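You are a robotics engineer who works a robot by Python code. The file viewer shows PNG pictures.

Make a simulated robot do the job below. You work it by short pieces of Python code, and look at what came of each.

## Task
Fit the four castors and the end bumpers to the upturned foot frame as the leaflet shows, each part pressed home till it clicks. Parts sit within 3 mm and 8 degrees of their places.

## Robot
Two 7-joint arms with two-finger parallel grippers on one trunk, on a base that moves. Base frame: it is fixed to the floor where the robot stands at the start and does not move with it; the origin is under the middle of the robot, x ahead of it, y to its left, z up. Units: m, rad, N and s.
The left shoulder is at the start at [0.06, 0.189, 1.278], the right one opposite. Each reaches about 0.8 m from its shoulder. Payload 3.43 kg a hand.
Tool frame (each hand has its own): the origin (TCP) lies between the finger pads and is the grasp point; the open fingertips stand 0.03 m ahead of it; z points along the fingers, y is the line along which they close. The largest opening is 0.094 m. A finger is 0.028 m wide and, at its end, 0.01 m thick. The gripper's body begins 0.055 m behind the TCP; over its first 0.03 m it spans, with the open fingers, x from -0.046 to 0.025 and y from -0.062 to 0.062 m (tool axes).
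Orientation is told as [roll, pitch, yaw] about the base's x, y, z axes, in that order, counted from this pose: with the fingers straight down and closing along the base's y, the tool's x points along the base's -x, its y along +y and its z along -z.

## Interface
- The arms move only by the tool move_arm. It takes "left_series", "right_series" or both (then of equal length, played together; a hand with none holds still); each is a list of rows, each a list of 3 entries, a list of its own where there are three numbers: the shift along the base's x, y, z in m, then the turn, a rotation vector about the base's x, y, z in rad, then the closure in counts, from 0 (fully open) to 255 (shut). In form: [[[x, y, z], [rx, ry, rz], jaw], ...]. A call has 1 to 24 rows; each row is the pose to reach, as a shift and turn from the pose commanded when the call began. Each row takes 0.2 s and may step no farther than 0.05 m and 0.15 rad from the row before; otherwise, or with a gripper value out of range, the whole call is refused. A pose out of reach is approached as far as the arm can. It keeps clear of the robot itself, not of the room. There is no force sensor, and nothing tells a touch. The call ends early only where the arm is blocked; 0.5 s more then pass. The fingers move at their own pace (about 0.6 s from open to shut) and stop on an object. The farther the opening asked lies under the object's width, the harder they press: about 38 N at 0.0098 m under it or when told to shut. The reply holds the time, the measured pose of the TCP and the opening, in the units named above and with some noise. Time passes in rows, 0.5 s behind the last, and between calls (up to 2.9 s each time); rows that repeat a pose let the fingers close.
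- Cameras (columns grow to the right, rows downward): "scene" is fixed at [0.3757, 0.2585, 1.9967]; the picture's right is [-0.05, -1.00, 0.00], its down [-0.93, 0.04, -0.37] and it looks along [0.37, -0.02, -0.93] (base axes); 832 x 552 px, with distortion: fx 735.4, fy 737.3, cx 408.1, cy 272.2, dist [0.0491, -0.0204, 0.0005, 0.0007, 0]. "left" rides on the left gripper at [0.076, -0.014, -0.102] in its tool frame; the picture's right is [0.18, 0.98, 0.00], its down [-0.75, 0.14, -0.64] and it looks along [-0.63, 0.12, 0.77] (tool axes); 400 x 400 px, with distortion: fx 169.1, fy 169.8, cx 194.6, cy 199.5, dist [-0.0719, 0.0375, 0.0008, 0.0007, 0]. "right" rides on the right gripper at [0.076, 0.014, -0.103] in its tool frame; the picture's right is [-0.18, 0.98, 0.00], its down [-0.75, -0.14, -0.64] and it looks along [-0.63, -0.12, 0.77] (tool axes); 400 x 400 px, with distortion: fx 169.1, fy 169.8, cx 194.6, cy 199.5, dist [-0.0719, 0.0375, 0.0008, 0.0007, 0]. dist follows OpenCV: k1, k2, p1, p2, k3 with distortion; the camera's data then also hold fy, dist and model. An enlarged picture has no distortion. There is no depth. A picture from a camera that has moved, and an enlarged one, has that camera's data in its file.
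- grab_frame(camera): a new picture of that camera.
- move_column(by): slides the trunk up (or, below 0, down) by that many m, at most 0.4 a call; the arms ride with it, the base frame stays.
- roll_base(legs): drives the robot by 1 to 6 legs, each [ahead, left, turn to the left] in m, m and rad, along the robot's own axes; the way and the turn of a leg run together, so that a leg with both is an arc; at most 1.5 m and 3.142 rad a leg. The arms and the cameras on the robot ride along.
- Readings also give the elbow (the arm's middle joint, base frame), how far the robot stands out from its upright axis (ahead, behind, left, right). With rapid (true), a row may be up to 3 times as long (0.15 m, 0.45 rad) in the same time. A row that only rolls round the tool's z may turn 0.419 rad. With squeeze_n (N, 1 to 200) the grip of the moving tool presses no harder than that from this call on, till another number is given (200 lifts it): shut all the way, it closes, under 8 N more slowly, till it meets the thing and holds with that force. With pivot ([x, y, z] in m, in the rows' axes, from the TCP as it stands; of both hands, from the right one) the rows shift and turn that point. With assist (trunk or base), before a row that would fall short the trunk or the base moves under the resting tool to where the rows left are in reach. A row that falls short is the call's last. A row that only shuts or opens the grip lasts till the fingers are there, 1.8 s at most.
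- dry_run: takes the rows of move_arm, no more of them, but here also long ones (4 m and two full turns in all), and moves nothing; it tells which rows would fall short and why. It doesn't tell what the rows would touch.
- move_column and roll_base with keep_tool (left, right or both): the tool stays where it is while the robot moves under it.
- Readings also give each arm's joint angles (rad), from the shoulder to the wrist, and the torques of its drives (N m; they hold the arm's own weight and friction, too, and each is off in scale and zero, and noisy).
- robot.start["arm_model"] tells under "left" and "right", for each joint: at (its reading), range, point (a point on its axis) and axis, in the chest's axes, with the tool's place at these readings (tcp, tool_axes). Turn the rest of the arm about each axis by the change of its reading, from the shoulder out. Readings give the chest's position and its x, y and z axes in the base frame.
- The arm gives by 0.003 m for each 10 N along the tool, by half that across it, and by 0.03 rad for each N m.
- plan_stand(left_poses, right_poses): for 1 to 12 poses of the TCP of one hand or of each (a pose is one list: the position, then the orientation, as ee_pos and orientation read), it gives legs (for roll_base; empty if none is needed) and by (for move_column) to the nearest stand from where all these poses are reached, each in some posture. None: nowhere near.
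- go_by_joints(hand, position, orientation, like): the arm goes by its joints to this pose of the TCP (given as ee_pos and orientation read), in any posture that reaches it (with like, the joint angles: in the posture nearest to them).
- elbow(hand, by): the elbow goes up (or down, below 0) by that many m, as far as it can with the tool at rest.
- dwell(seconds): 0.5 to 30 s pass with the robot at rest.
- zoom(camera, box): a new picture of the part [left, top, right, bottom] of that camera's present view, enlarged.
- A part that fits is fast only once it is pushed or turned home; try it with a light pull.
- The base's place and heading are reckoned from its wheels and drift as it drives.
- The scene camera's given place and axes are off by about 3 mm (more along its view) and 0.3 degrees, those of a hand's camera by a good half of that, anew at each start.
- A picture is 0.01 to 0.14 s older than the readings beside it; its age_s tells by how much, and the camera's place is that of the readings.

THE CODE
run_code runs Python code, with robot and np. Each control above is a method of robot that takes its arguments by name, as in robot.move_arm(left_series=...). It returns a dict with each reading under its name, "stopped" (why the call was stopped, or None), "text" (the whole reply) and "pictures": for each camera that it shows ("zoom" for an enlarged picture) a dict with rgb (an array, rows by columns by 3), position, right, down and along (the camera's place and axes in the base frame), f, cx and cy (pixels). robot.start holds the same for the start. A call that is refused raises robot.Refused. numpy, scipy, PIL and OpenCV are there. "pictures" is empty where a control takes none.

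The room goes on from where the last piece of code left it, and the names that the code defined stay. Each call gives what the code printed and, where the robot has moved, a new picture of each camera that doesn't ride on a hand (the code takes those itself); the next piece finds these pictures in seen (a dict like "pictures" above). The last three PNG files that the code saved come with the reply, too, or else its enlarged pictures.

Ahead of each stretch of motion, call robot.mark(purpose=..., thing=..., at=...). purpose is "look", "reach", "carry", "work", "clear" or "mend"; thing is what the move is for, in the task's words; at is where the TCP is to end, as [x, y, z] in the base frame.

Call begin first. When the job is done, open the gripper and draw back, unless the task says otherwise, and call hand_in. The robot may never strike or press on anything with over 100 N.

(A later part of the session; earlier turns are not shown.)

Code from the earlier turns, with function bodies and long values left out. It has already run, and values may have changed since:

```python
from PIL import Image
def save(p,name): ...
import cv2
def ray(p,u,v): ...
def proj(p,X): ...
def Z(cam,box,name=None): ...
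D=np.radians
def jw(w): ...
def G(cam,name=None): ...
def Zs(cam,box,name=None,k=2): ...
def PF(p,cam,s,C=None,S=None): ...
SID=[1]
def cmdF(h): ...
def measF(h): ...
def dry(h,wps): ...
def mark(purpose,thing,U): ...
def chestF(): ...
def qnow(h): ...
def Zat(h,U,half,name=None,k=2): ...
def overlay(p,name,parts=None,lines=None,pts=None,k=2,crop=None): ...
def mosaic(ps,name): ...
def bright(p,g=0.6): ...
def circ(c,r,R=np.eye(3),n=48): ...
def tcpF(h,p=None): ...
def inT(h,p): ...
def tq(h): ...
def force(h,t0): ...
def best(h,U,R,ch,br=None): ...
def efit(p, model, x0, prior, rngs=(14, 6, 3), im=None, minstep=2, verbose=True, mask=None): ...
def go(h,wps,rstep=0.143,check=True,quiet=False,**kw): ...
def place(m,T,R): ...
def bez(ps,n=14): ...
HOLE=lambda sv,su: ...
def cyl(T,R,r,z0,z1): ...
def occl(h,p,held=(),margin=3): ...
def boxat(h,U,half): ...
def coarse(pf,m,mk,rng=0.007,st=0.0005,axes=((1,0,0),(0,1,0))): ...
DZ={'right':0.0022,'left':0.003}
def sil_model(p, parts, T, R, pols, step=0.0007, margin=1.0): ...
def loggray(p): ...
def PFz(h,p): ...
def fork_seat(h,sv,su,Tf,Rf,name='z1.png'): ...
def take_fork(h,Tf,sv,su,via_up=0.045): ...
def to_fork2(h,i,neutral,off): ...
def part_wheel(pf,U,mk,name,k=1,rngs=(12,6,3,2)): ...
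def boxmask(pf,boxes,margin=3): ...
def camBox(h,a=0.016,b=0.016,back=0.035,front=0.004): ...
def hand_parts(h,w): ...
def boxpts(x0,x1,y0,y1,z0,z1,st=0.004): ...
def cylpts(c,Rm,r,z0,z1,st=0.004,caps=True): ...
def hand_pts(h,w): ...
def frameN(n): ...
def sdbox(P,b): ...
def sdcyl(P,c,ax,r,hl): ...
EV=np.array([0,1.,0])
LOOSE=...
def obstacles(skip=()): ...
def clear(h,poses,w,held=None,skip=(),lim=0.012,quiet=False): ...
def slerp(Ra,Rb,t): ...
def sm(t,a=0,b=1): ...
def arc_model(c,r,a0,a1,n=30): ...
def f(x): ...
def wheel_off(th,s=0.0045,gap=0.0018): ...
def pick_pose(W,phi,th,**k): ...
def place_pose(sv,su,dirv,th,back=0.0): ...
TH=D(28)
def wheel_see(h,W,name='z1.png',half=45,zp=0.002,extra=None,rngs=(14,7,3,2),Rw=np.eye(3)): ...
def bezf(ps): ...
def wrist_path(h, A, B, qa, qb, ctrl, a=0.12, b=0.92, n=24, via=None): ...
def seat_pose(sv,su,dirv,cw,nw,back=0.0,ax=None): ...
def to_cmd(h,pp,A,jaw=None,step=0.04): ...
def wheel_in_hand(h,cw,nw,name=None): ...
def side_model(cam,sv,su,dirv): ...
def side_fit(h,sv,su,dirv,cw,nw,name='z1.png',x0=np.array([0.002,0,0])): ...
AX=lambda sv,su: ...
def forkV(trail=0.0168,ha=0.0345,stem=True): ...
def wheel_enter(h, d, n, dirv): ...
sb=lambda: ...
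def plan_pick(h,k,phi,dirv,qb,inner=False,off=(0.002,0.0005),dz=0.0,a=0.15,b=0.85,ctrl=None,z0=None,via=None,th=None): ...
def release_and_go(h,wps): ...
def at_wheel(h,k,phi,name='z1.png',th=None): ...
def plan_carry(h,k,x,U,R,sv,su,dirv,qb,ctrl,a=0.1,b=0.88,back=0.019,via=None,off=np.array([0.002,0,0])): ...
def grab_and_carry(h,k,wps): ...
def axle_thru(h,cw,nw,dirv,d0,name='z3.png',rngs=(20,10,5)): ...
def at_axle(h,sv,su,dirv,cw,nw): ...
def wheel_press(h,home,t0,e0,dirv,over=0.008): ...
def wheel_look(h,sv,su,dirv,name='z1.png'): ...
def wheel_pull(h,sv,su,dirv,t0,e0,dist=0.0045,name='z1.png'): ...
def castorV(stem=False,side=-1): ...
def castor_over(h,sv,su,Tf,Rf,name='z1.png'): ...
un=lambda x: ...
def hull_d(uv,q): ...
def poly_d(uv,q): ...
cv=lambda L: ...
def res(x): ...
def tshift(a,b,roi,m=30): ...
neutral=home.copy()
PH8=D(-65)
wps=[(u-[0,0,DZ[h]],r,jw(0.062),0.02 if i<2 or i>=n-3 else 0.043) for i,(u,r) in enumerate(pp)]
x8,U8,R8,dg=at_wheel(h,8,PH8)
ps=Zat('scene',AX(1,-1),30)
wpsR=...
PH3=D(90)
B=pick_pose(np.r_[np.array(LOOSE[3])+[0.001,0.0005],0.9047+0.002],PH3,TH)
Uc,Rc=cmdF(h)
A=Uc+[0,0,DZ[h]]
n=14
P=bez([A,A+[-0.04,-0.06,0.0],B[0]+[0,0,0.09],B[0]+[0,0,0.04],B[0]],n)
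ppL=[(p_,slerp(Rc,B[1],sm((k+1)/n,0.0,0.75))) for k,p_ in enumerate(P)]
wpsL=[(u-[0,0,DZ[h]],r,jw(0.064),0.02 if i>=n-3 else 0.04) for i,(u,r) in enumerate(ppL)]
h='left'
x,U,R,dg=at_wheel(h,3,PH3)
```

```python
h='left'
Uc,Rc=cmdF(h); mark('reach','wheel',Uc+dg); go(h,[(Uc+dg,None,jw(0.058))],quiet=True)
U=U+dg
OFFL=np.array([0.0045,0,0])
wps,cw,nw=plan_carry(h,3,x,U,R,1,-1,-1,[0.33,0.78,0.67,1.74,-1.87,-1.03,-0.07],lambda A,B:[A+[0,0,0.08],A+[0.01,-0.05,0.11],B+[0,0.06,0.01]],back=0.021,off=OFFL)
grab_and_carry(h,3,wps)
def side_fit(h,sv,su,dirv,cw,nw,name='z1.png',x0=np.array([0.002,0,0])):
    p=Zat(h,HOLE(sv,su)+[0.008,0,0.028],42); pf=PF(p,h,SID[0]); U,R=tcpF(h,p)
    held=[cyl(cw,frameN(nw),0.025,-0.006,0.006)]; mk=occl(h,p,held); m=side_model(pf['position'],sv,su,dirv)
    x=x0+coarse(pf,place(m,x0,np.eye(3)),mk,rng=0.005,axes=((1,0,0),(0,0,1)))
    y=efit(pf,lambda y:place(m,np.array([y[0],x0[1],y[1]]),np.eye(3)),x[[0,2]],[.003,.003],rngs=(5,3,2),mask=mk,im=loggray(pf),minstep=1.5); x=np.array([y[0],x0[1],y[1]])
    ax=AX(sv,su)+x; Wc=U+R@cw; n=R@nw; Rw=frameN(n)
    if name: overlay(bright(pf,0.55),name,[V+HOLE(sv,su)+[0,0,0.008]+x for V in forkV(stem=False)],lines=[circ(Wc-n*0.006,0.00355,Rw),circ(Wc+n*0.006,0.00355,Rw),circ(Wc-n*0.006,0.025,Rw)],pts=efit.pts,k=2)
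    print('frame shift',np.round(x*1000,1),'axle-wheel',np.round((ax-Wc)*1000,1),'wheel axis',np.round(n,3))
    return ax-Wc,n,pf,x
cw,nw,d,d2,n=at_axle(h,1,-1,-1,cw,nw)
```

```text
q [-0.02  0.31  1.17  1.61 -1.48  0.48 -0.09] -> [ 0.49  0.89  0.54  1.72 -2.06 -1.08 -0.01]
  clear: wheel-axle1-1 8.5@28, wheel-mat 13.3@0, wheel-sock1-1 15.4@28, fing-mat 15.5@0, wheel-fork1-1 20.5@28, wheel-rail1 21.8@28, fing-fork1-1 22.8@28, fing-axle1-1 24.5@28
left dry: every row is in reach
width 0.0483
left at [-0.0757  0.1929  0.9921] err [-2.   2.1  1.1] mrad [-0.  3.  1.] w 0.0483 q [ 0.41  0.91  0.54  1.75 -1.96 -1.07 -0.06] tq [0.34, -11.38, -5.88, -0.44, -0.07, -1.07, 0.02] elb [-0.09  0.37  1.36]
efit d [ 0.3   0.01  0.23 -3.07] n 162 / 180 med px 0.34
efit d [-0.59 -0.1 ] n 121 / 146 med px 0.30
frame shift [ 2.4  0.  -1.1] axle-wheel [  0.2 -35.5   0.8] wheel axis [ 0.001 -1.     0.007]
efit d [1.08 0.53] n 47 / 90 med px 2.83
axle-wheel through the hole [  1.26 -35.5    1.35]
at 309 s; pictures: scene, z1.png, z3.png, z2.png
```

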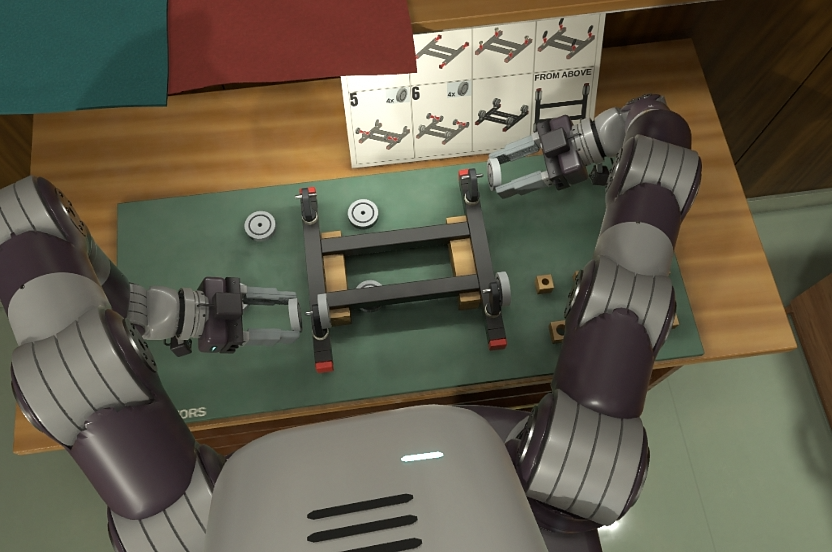

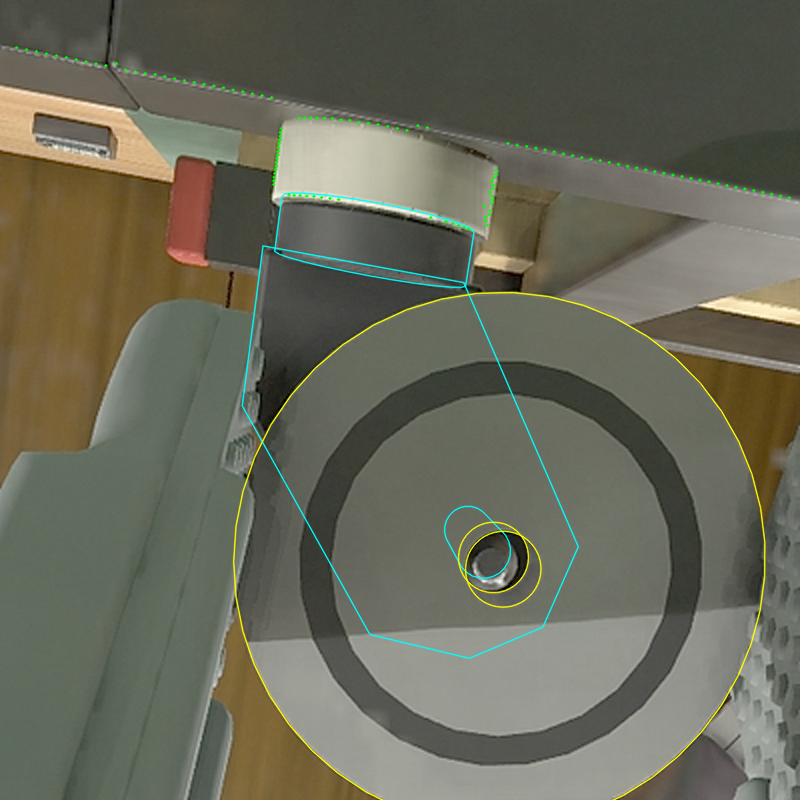

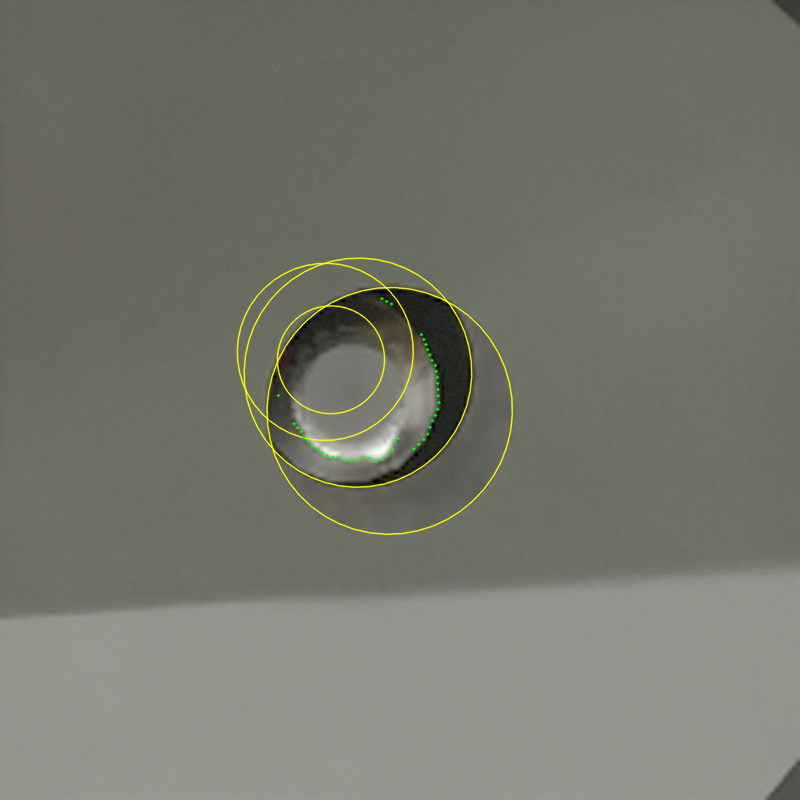

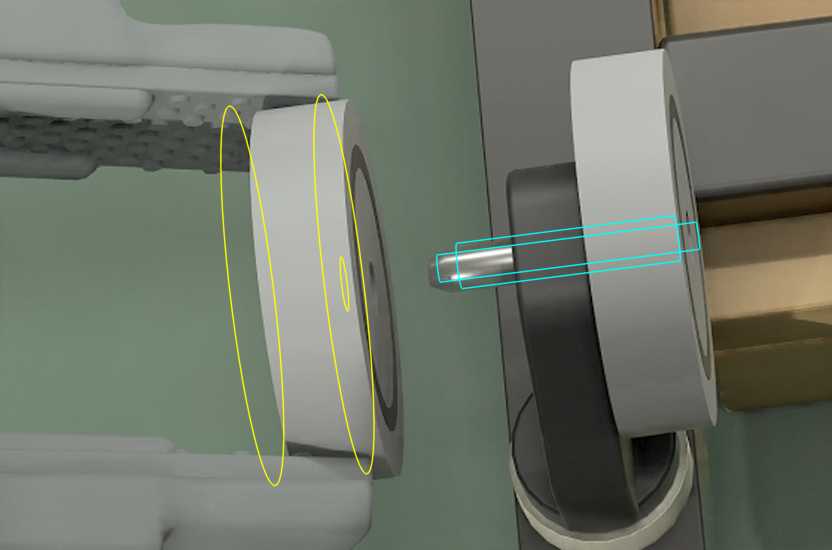

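```python
h='left'
def tip_from_px(h,cw,nw,dirv,dist,px,name='z3.png'):
    g=G(h); c=proj(inT(h,g),cw-nw*0.006); ph=Zs(h,[c[0]-12,c[1]-12,c[0]+12,c[1]+12]); pf=PF(ph,h,SID[0]); U,R=tcpF(h,ph); Wc=U+R@cw; n=R@nw; Rw=frameN(n); e=EV*dirv
    o,dr=ray(pf,*((np.array(px,float)+0.5)/2-0.5)); X=o+dr*((Wc[1]+dirv*(dist-0.017)-o[1])/dr[1]); ax=X+e*0.017; d=ax-Wc
    if name: overlay(bright(pf,0.5),name,lines=[circ(Wc-n*0.006,0.00355,Rw),circ(Wc+n*0.006,0.00355,Rw),circ(ax-e*0.017,0.0018,frameN(e)),circ(ax-e*0.0143,0.003,frameN(e))])
    print('axle-wheel',np.round(d*1000,2)); return d
def scene_gap(sv,su,dirv,d,name='z2.png'):
    # fits the held wheel and the free axle end in the scene picture; gives their distance along the axle
    ps=Zat('scene',AX(sv,su)-EV*dirv*0.022,25); pf=PF(ps,'scene',None); e=EV*dirv; I=np.eye(3); im=loggray(pf)
    A=[np.vstack([cyl(np.zeros(3),frameN(e),0.003,-0.0143,-0.006),cyl(np.zeros(3),frameN(e),0.0018,-0.017,-0.006)])]; W=[cyl(np.zeros(3),frameN(e),0.025,-0.006,0.006)]
    out=[]; pts=[]
    for V,T,pol,keep in((A,AX(sv,su)+[0.001,0,0],0,lambda P:P@e<-0.0065),(W,AX(sv,su)+[0.001,0,0]-d,0,lambda P:np.abs(P[:,0])<0.021)):
        m=sil_model(pf,V,T,I,(pol,)); k=keep(m[0]); m=tuple(a[k] for a in m)
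        T=T+coarse(pf,place(m,T,I),None,rng=0.006 if V is W else 0.003,st=0.0004)
        x=efit(pf,lambda x:place(m,T+[x[0],x[1],0],I),np.zeros(2),[.002,.002],rngs=(6,3),im=im,minstep=1.0,verbose=False); out.append(T+[x[0],x[1],0]); pts.append(efit.pts)
    overlay(bright(pf,0.7),name,[A[0]+out[0],W[0]+out[1]],pts=np.vstack(pts),k=1)
    print('scene: axle',out[0],'axle-wheel',np.round((out[0]-out[1])*1000,1)); return out[0]-out[1]
d2=tip_from_px(h,cw,nw,-1,0.0305,(349,402))
ds=scene_gap(1,-1,-1,d2)
```

```text
axle-wheel [  0.57 -30.5    1.67]
scene: axle [-0.0788  0.1298  0.9875] axle-wheel [ -1.3 -32.    1.7]
at 309 s; pictures: z3.png, z2.png
```

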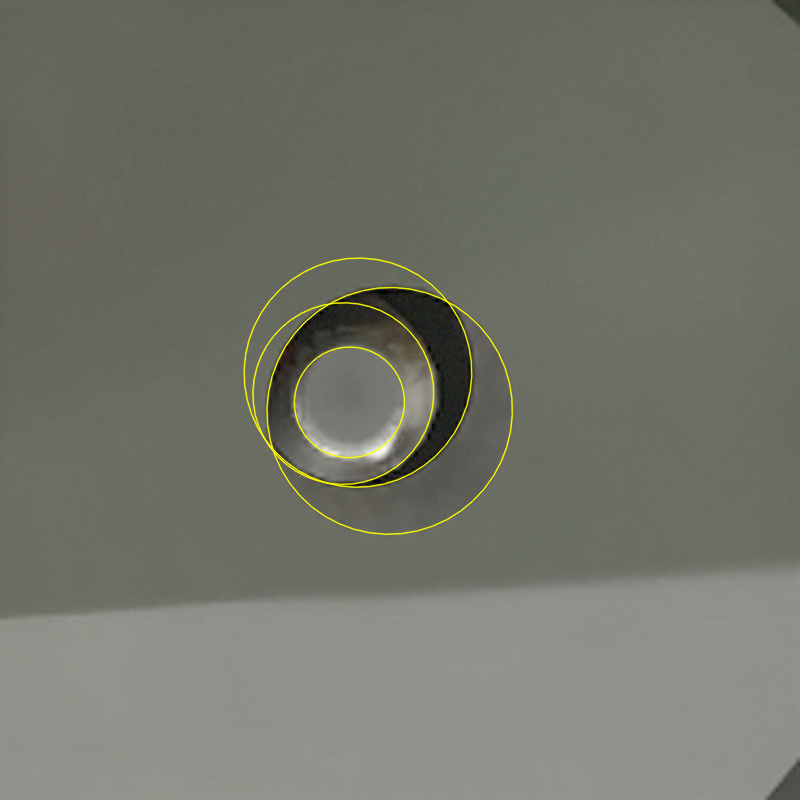

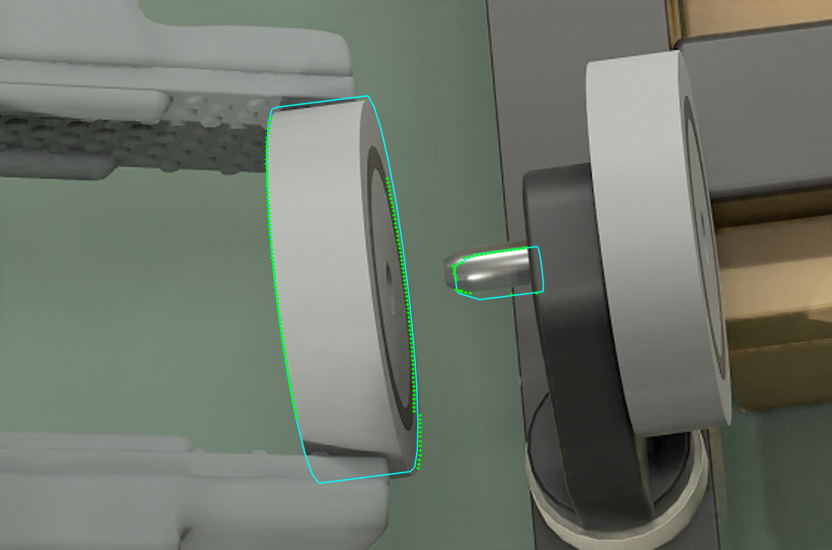

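```python
h='left'
def scene_box(sv,su,dirv):
    g=G('scene'); c=proj(PF(g,'scene',None),AX(sv,su)-EV*dirv*0.012); return [int(c[0])-39,int(c[1])-26,int(c[0])+39,int(c[1])+26]
def wheel_shift(a,b,Wc,dirv):
    pf=PF(a,'scene',None); uv=proj(pf,cyl(Wc-EV*dirv*0.004,frameN(EV),0.025,-0.005,0.005)); x0,y0=uv.min(0).astype(int); x1,y1=uv.max(0).astype(int)
    s=tshift(a,b,(x0,max(y0,0),x1,min(y1,549)),m=90); J=np.c_[proj(pf,Wc+[0.001,0,0])-proj(pf,Wc),proj(pf,Wc+[0,0.001,0])-proj(pf,Wc)]
    return np.linalg.solve(J,s)*0.001
def fit_wheel(h,sv,su,dirv,d,over=0.0075):
    e=EV*dirv; home,t0,e0,ok=wheel_enter(h,d,None,dirv)
    if not ok: wheel_look(h,sv,su,dirv); raise RuntimeError('blocked at entry')
    bs=scene_box(sv,su,dirv); a=Z('scene',bs); c0=cmdF(h)[0]; t0=tq(h); e0=0.5*(e0+measF(h)[0]-c0)
    F,lag=wheel_press(h,home,t0,e0,dirv,over); b=Z('scene',bs)
    mv_=wheel_shift(a,b,AX(sv,su)-e*0.017,dirv); zs=(c0@e+mv_@e); zr=(measF(h)[0]-e0)@e
    print('wheel moved',np.round(mv_*1000,2),'zero by scene %.1f by reading %.1f (mm past home)'%((zs-home@e)*1000,(zr-home@e)*1000))
    mosaic([bright(a,0.7),bright(b,0.7)],'z1.png'); wheel_look(h,sv,su,dirv,'z2.png')
    return home,t0,e0,zs,zr
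home,t0,e0,zs,zr=fit_wheel(h,1,-1,-1,d2)
```

```text
left at [-0.0745  0.177   0.9933] err [-1.4 -0.3  0.6] mrad [-2.  2. -0.] w 0.0483 q [ 0.36  0.9   0.55  1.77 -1.91 -1.06 -0.08] tq [0.26, -11.43, -5.87, -0.17, -0.04, -1.13, 0.01] elb [-0.09  0.35  1.36]
force by hand ~ [-0.1 -0.4  0.2]
lag [ 0.7 -2.4 -0.5]
left at [-0.0736  0.1718  0.9926] err [-0.5  8.  -0.1] mrad [ 3.  5. -1.] w 0.0483 q [ 0.33  0.89  0.56  1.78 -1.86 -1.06 -0.08] tq [-3.63, -10.65, -4.83, 0.61, 0.06, -2.74, -0.01] elb [-0.09  0.35  1.36]
force by hand ~ [  1.9 -14.1   1.1]
lag [ 1.2  7.1 -0.9]
Traceback (most recent call last):
  File "code186", line 18, in <module>
    home,t0,e0,zs,zr=fit_wheel(h,1,-1,-1,d2)
                     ~~~~~~~~~^^^^^^^^^^^^^^
  File "code186", line 14, in fit_wheel
    mv_=wheel_shift(a,b,AX(sv,su)-e*0.017,dirv); zs=(c0@e+mv_@e); zr=(measF(h)[0]-e0)@e
                                                          ~~~^~
ValueError: matmul: Input operand 1 has a mismatch in its core dimension 0, with gufunc signature (n?,k),(k,m?)->(n?,m?) (size 3 is different from 2)
at 311 s; pictures: scene, 1001_zoom.png, 1003_zoom.png
```

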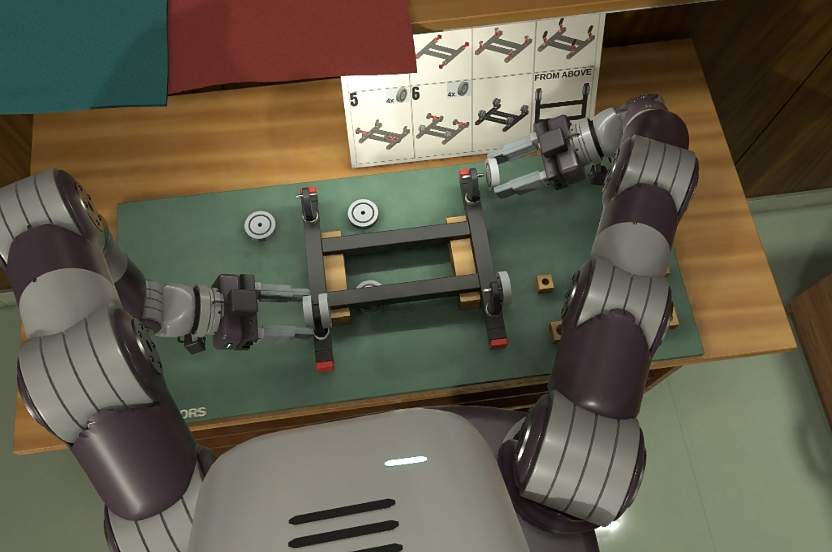

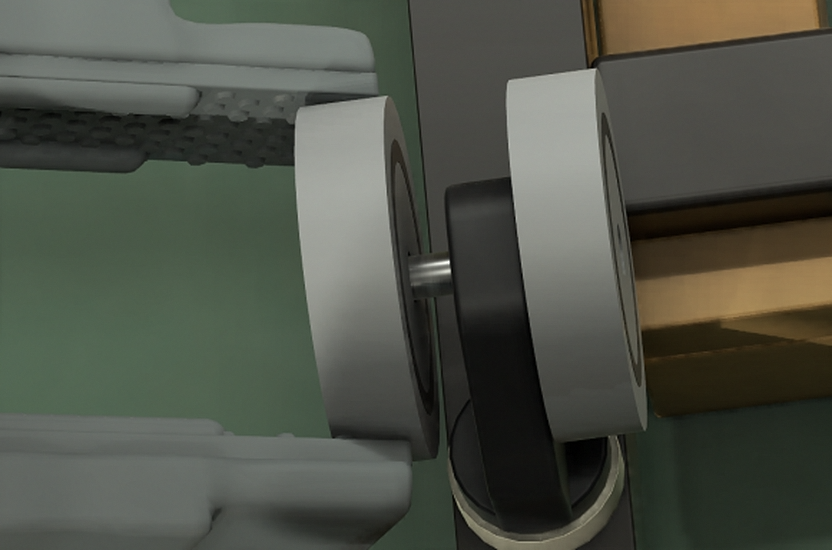

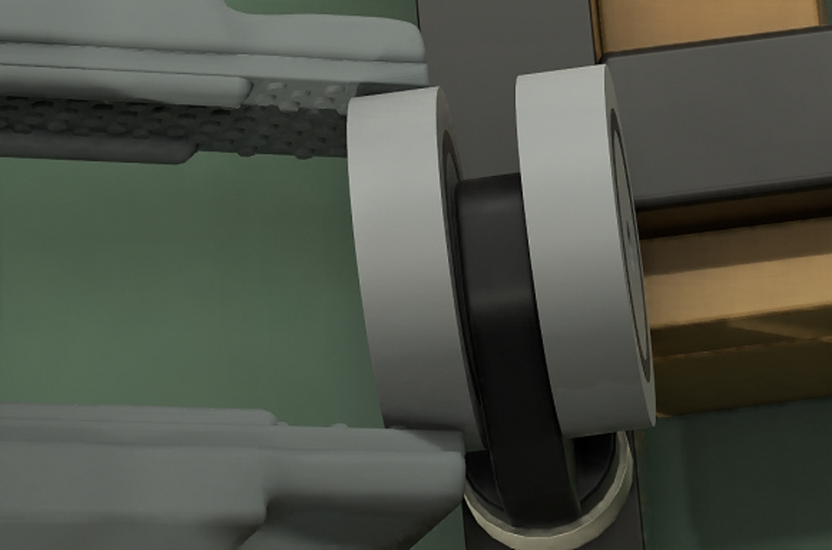

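```python
h='left'; e=-EV
home=cmdF(h)[0]-e*0.0075; t0=np.array([0.26,-11.43,-5.87,-0.17,-0.04,-1.13,0.01]); e0=np.array([-0.0017,0.0009,0.00085])
def wheel_shift(a,b,Wc,dirv):
    pf=PF(a,'scene',None); uv=proj(pf,cyl(Wc-EV*dirv*0.004,frameN(EV),0.025,-0.005,0.005)); x0,y0=uv.min(0).astype(int); x1,y1=uv.max(0).astype(int)
    s=tshift(a,b,(x0,max(y0,0),x1,min(y1,549)),m=90); J=np.c_[proj(pf,Wc+[0.001,0,0])-proj(pf,Wc),proj(pf,Wc+[0,0.001,0])-proj(pf,Wc)]
    return np.r_[np.linalg.solve(J,s)*0.001,0]
def light_pull(h,sv,su,dirv,home,zero,t0,e0,dist=0.0016):
    e=EV*dirv; z=home+e*(zero-home@e); bs=scene_box(sv,su,dirv); bh=boxat(h,HOLE(sv,su)+[0.008,0,0.025],40); a,a2=Z('scene',bs),Z(h,bh)
    mark('work','wheel',z-e*dist); go(h,[(z,None,255,0.005),(z-e*dist,None,255,0.002)],quiet=True); force(h,t0); b,b2=Z('scene',bs),Z(h,bh)
    cs=proj(PF(a2,h,SID[0]),HOLE(sv,su)+[0,-dirv*0.01,0.006]).astype(int); roi=(max(cs[0]-70,0),max(cs[1]-30,0),min(cs[0]+70,400),cs[1]+30)
    print('lag',np.round((measF(h)[0]-cmdF(h)[0]-e0)*1000,1),'wheel moved',np.round(wheel_shift(a,b,AX(sv,su)-e*0.011,dirv)*1000,2),'socket shift in hand picture px',tshift(a2,b2,roi,12))
    rs=lambda q:cv2.resize(np.asarray(bright(q,0.55)['rgb']),(832,832),interpolation=cv2.INTER_CUBIC)
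    Image.fromarray(np.vstack([np.hstack([bright(a,0.7)['rgb'],bright(b,0.7)['rgb']]),np.hstack([rs(a2),rs(b2)])])).save('z1.png')
    return z
z0=light_pull(h,1,-1,-1,home,home@e+0.001,t0,e0)
```

```text
force by hand ~ [0.3 3.2 0.6]
lag [ 1.2 -0.8 -1. ] wheel moved [-0.03  0.15  0.  ] socket shift in hand picture px [-0.09  0.14]
at 312 s; pictures: scene, z1.png
```

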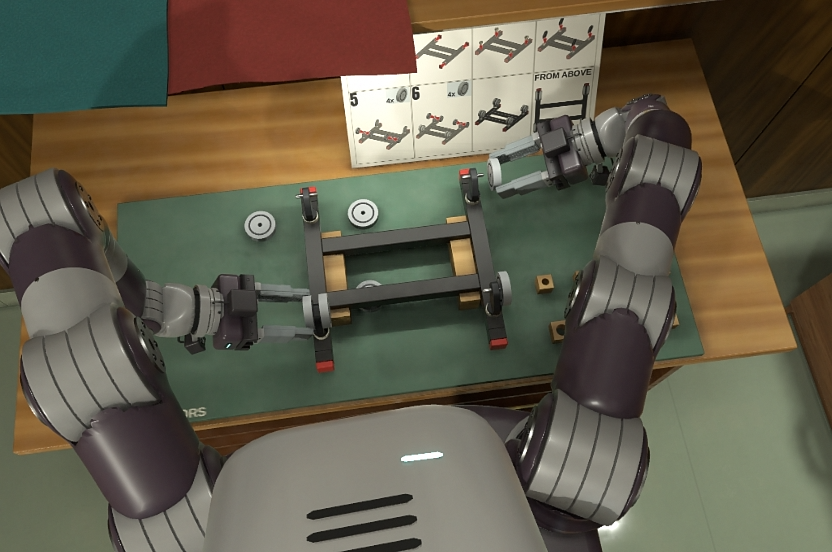

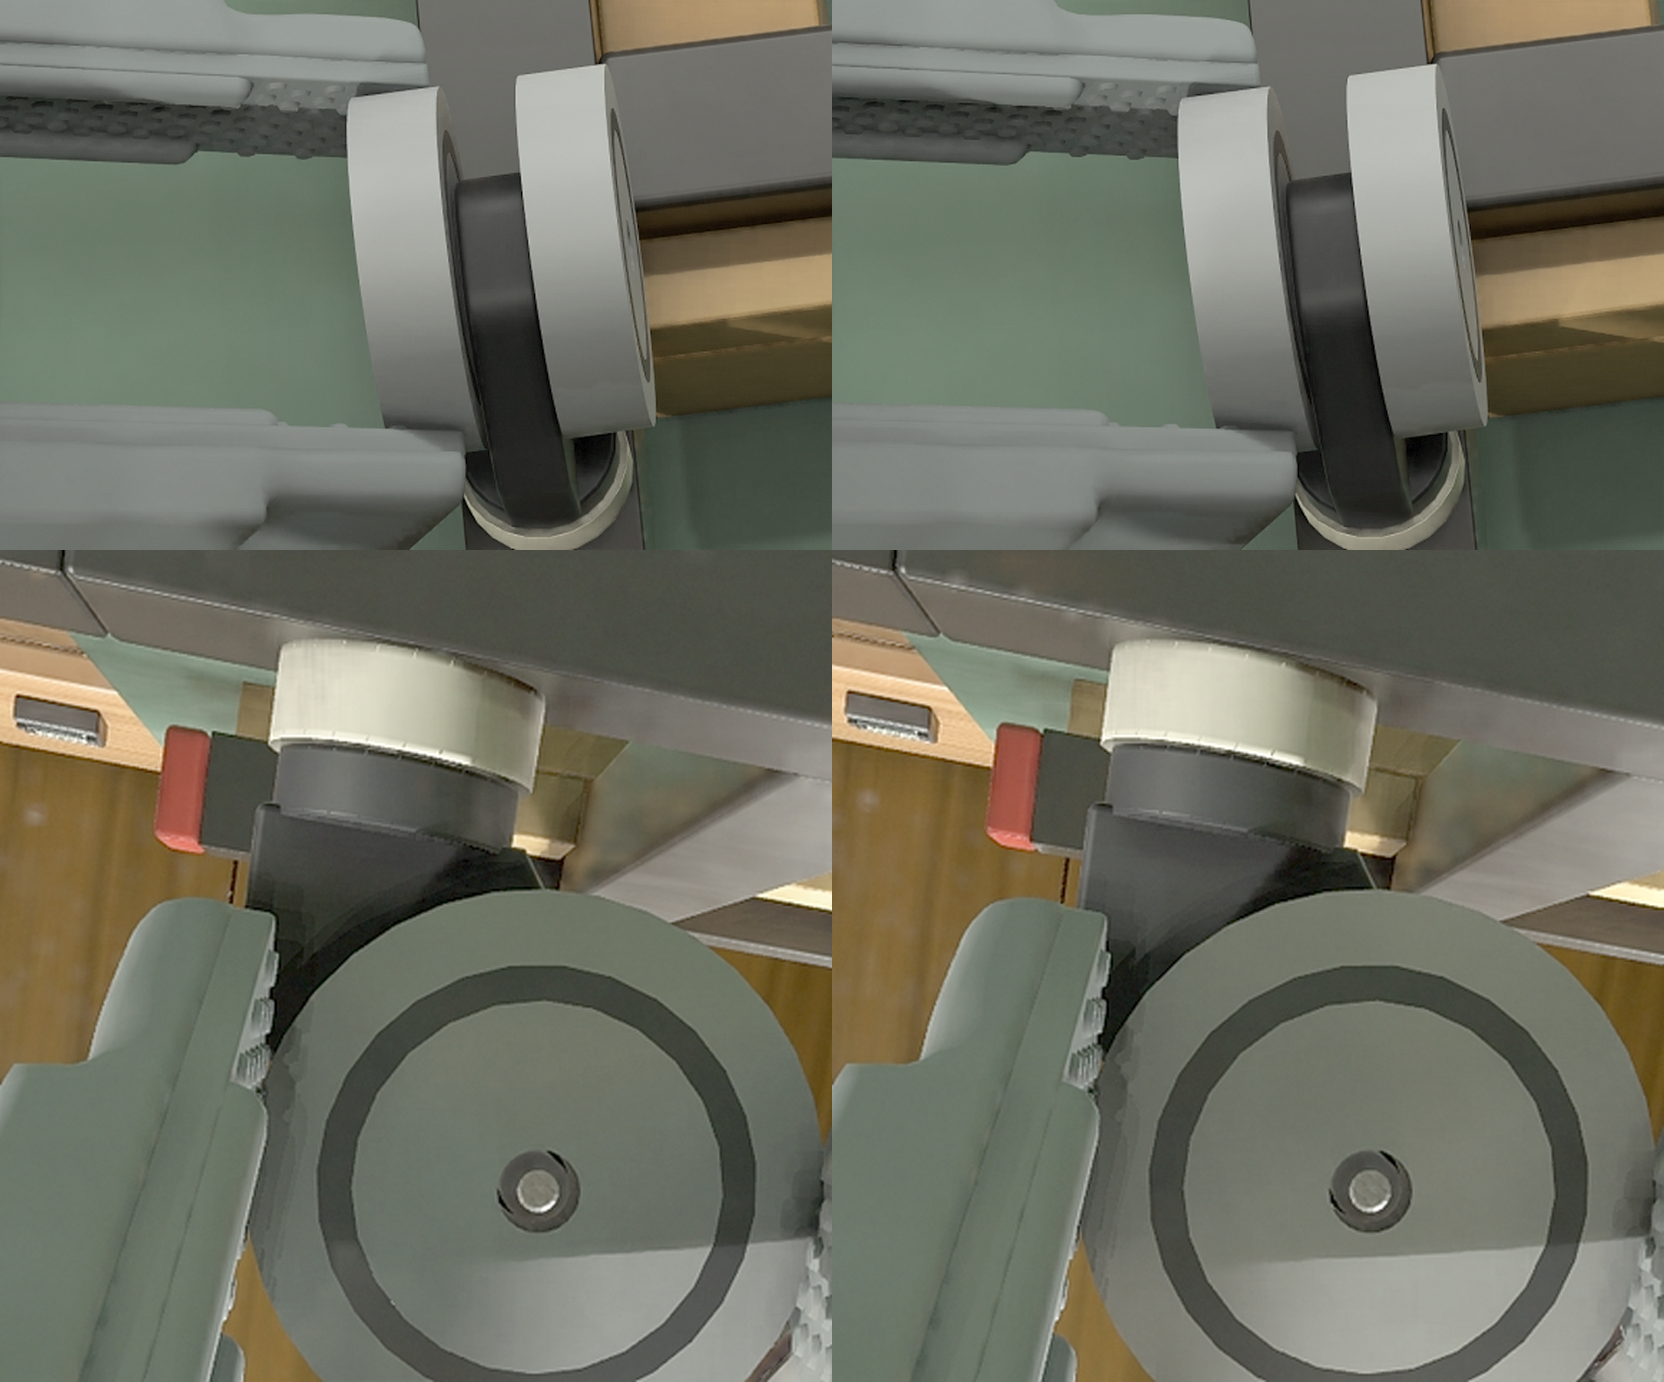

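```python
h='left'
FITTED=[(-1,-1,1),(1,-1,1),(1,-1,-1)]
PH2=D(70)
wps=plan_pick(h,2,PH2,-1,[-0.25,0.8,0.6,1.6,-1.5,0.47,-0.1],z0=z0,off=(0.004,-0.0005),dz=0.0007,ctrl=lambda A,B:[A+[0,0.05,0.005],A+[0.03,0.10,0.04],B+[0,0.015,0.11],B+[0,0,0.05]])
```

```text
q [ 0.45  0.92  0.46  1.78 -2.02 -1.08 -0.01] -> [-0.25  0.63  0.7   1.67 -1.41  0.49 -0.3 ]
  clear: fing-mat 4.2@22, fing-F1-1-1 5.3@0, fing-W2 6.0@22
left dry: every row is in reach
at 312 s; pictures: scene
```

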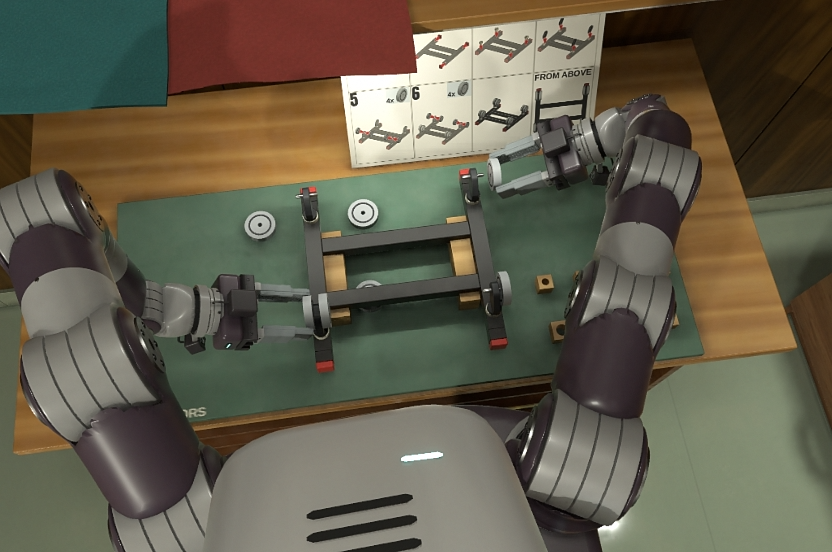

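```python
h='left'
release_and_go(h,wps)
x,U,R,dg=at_wheel(h,2,PH2)
OFFL=np.array([0.005,-0.0015,0.0015])
wps,cw,nw=plan_carry(h,2,x,U,R,-1,-1,-1,[-0.54,0.8,0.67,1.63,-1.06,-1.03,0.04],lambda A,B:[A+[0,0.005,0.13],A+[0.0,-0.03,0.17],B+[0.05,0.05,0.10],B+[0,0,0.08]],back=0.019,off=OFFL*[1,-1,1])
print(np.round([w[0] for w in wps[::3]],3))
```

```text
left at [-0.0044  0.2576  0.9271] err [-1.3  0.6  2.4] mrad [-1.  7.  3.] w 0.0623 q [-0.26  0.82  0.59  1.67 -1.54  0.48 -0.14] tq [0.25, -12.0, -6.63, -1.32, -0.07, 0.52, 0.0] elb [-0.09  0.18  1.38]
efit d [-0.18 -0.05  0.7 ] n 240 / 240 med px 0.26
wheel [-0.0041  0.2657  0.9052] tcp [-0.0055  0.2581  0.9287]
to go mm (tool-azimuth axes) [ 1.1  1.3 -1.1] rot [ 2. -6. -1.]
  q [-0.26  0.65  0.53  1.81 -1.39  0.49 -0.31] -> [-0.42  0.64  0.75  1.66 -1.21 -1.05  0.09]
  clear: cam-F1-11 4.0@26, wheel-axle-1-1 6.5@28, cam-axle1-1 10.1@27, wheel-sock-1-1 13.6@28, cam-stop1-1 17.2@28, wheel-fork-1-1 18.5@28, cam-fork1-1 19.1@26, wheel-rail-1 20.7@28, wheel-mat 20.9@0, fing-fork-1-1 22.1@28, wheel-bar-1 22.3@28, wheel-stop-1-1 22.9@28, fing-bar-1 23.7@28, fing-mat 24.1@0, fing-axle-1-1 24.3@28, cam-F1-1-1 24.5@25, cam-sock1-1 25.0@28
left dry: every row is in reach
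[[-0.003  0.257  0.945]
 [-0.004  0.25   0.997]
 [-0.006  0.227  1.034]
 [-0.01   0.187  1.059]
 [-0.017  0.135  1.073]
 [-0.027  0.078  1.077]
 [-0.039  0.023  1.074]
 [-0.052 -0.022  1.062]
 [-0.064 -0.053  1.042]
 [-0.072 -0.068  1.009]]
at 316 s; pictures: scene, z1.png
```

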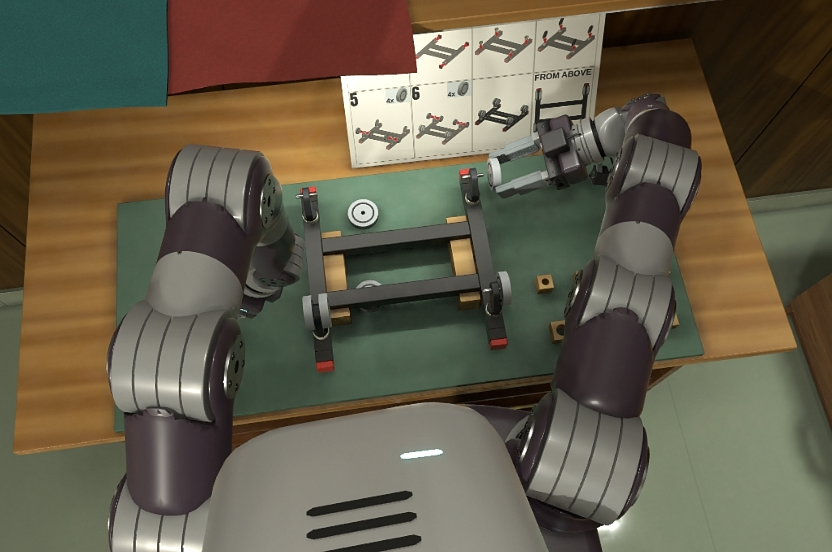

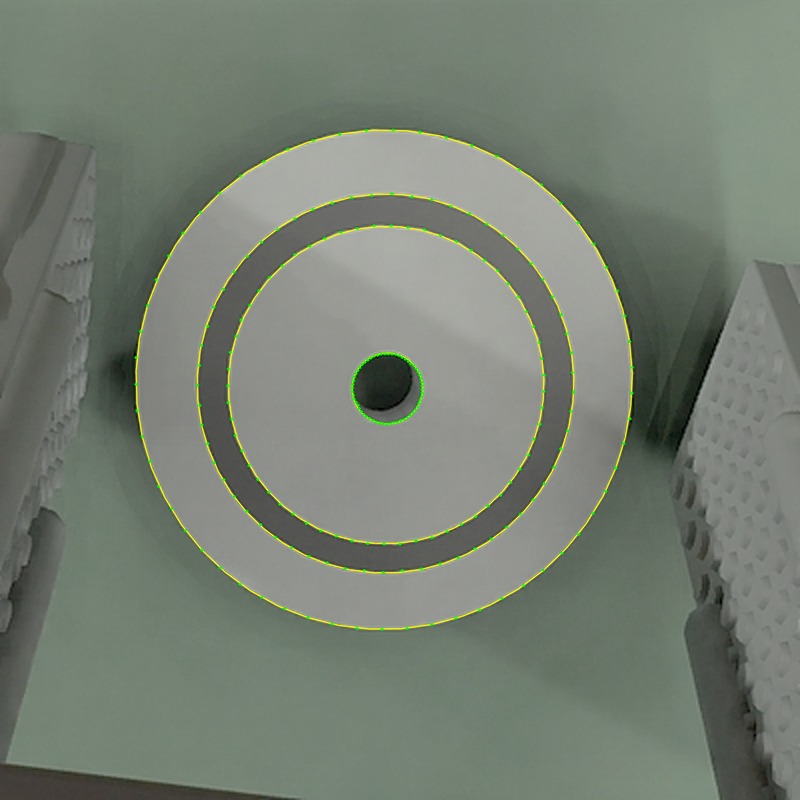

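```python
h='left'
OFFL=np.array([0.005,0.0005,0.0012])
wps,cw,nw=plan_carry(h,2,x,U,R,-1,-1,-1,[-0.54,0.8,0.67,1.63,-1.06,-1.03,0.04],lambda A,B:[A+[0,0.005,0.13],A+[0.0,-0.05,0.17],B+[0.06,0.0,0.10],B+[0.01,-0.003,0.08]],back=0.0185,off=OFFL)
```

```text
q [-0.27  0.66  0.53  1.81 -1.38  0.49 -0.31] -> [-0.43  0.7   0.66  1.69 -1.19 -1.05  0.09]
  clear: wheel-axle-1-1 5.7@27, cam-F1-11 7.9@26, cam-axle1-1 11.8@27, wheel-sock-1-1 13.2@28, cam-stop1-1 17.4@28, wheel-fork-1-1 17.7@27, wheel-rail-1 20.4@28, wheel-mat 21.2@0, fing-fork-1-1 21.6@28, wheel-bar-1 22.3@28, cam-fork1-1 22.8@28, wheel-stop-1-1 22.9@28, fing-bar-1 23.7@28, fing-axle-1-1 24.1@28, fing-mat 24.4@0
left dry: every row is in reach
at 316 s; pictures: scene
```

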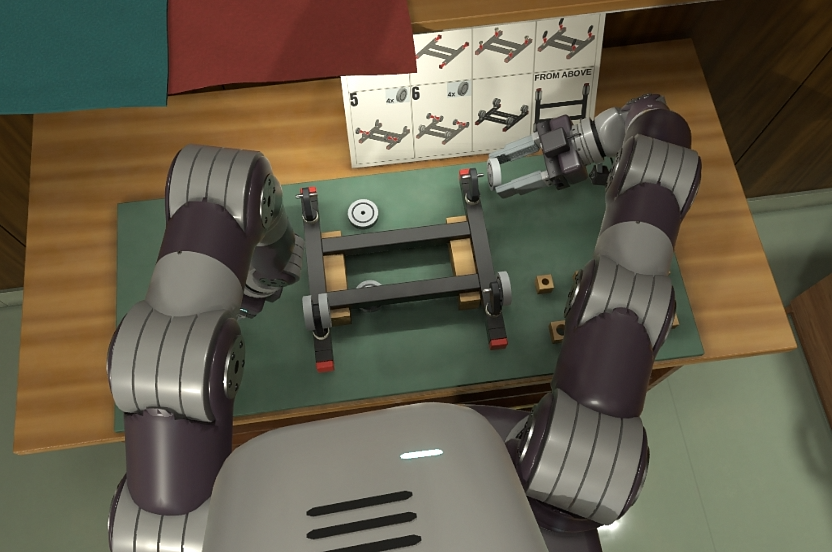

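```python
h='left'
grab_and_carry(h,2,wps)
def at_axle2(h,sv,su,dirv,cw,nw,dist):
    cw,nw=wheel_in_hand(h,cw,nw); d,n,pf,xs=side_fit(h,sv,su,dirv,cw,nw); d[1]=dirv*dist; d2=axle_thru(h,cw,nw,dirv,d)
    ps=Zat('scene',AX(sv,su)-EV*dirv*0.02,25); psf=PF(ps,'scene',None); ax=AX(sv,su)+[0.001,0,0]; Wc=ax-d2; e=EV*dirv
    overlay(bright(psf,0.7),'z2.png',[cyl(ax,frameN(EV),0.003,-0.0143,0.0143),cyl(ax,frameN(EV),0.0018,-0.017,0.017)],lines=[circ(Wc+e*0.006,r,frameN(EV)) for r in(0.00355,0.025)]+[circ(Wc-e*0.006,0.025,frameN(EV))],k=1)
    print('px per mm along v in the scene zoom',proj(psf,ax+[0,0.001,0])-proj(psf,ax))
    return cw,nw,d,d2,n
cw,nw,d,d2,n=at_axle2(h,-1,-1,-1,cw,nw,0.030)
```

```text
width 0.0477
left at [-0.0757 -0.0691  0.994 ] err [-2.6  0.9  0.7] mrad [-0. -1.  4.] w 0.0477 q [-0.46  0.75  0.82  1.54 -1.13 -1.07  0.04] tq [-0.27, -11.81, -7.07, -1.66, 0.14, -1.06, -0.06] elb [-0.12  0.13  1.36]
efit d [ 0.49  0.01 -0.87 -5.06] n 162 / 180 med px 0.37
efit d [ 0.01 -0.15] n 109 / 116 med px 0.80
frame shift [ 1.5  0.  -0.6] axle-wheel [ -0.7 -34.3  -0.2] wheel axis [ 0.005 -1.     0.006]
efit d [ 0.35 -0.08] n 38 / 90 med px 0.21
axle-wheel through the hole [ -0.38 -30.    -0.27]
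px per mm along v in the scene zoom [-7.3634  0.9335]
at 321 s; pictures: scene, z1.png, z3.png, z2.png
```

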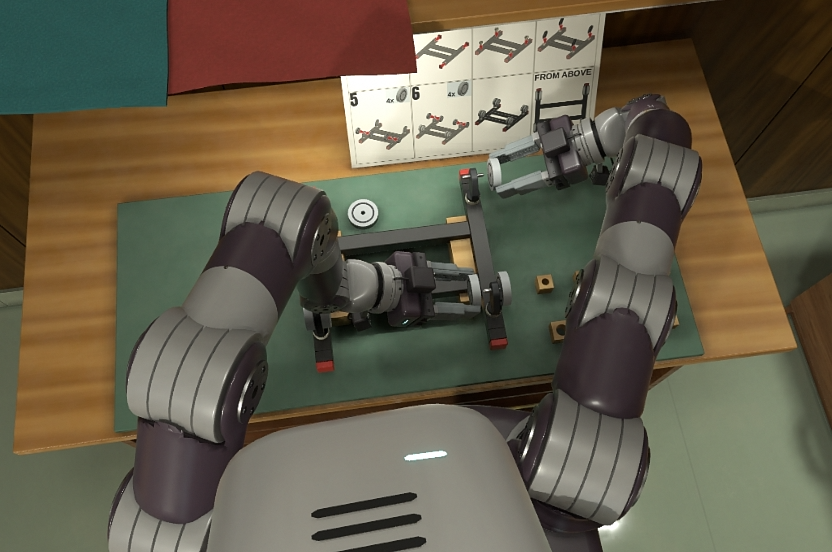

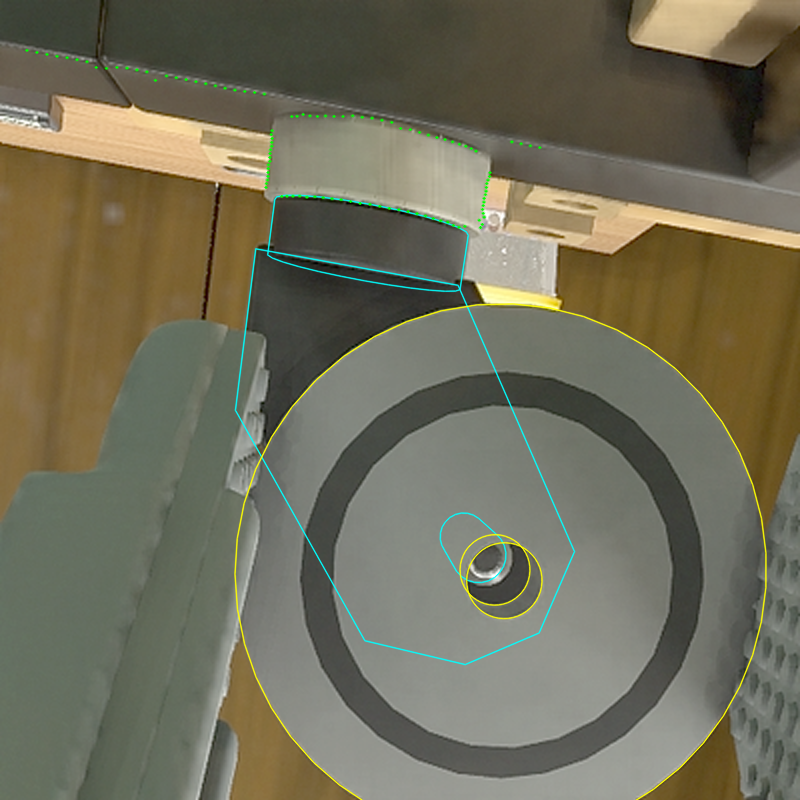

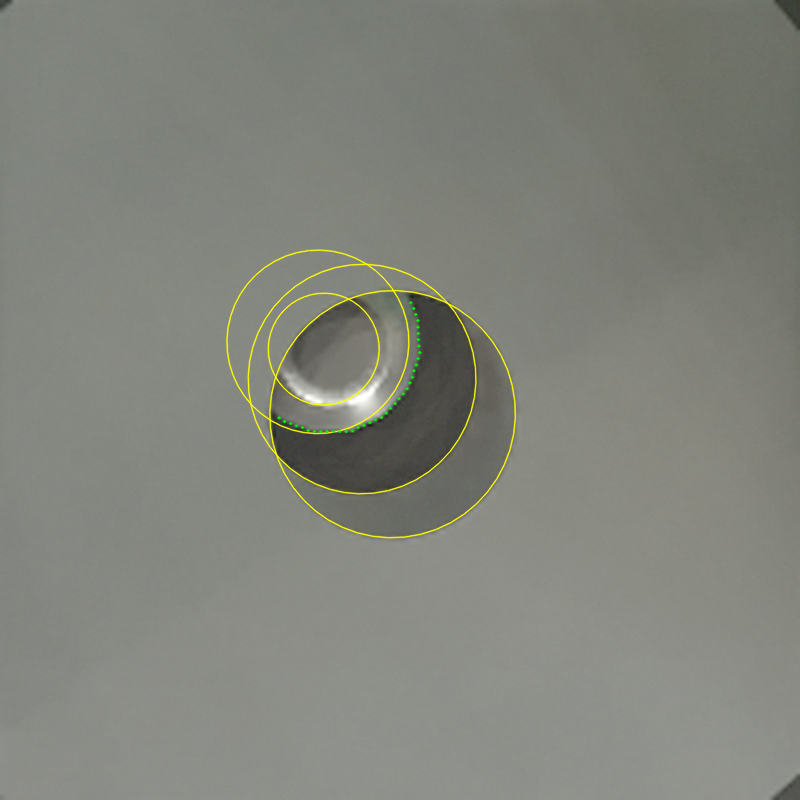

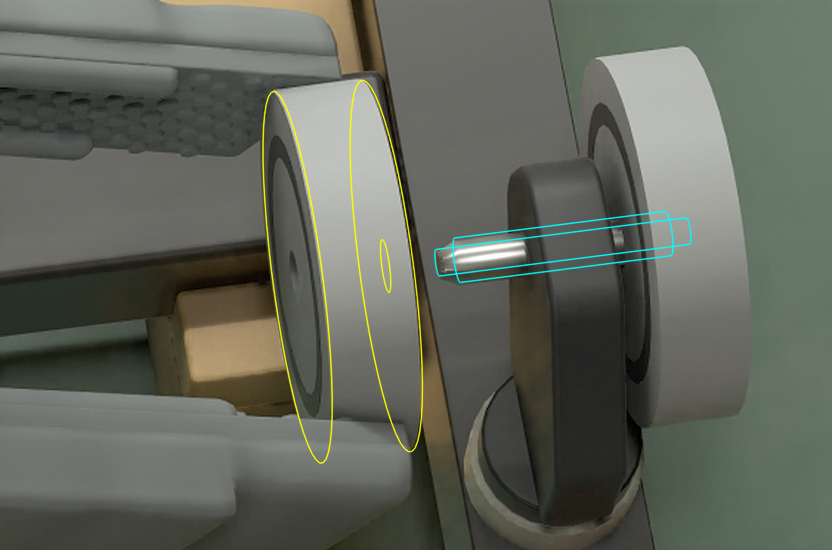

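```python
def castor_view(sv,su,half=24):
    ps=Zat('scene',AX(sv,su),half); pf=PF(ps,'scene',None); return pf
pf=castor_view(-1,-1); ax=AX(-1,-1)+[0.001,0,0]
overlay(bright(pf,0.7),'z1.png',[cyl(ax-EV*0.0113,frameN(EV),0.025,-0.006,0.006)],k=2)
pr=Zat('right',AX(-1,-1),32); prf=PF(pr,'right',SID[0]); save(bright(pr,0.55),'z2.png'); Image.open('z2.png').resize((1000,1000),Image.BICUBIC).save('z2.png')
G('right','z3.png')
```

```text
at 321 s; pictures: z1.png, z2.png, z3.png
```

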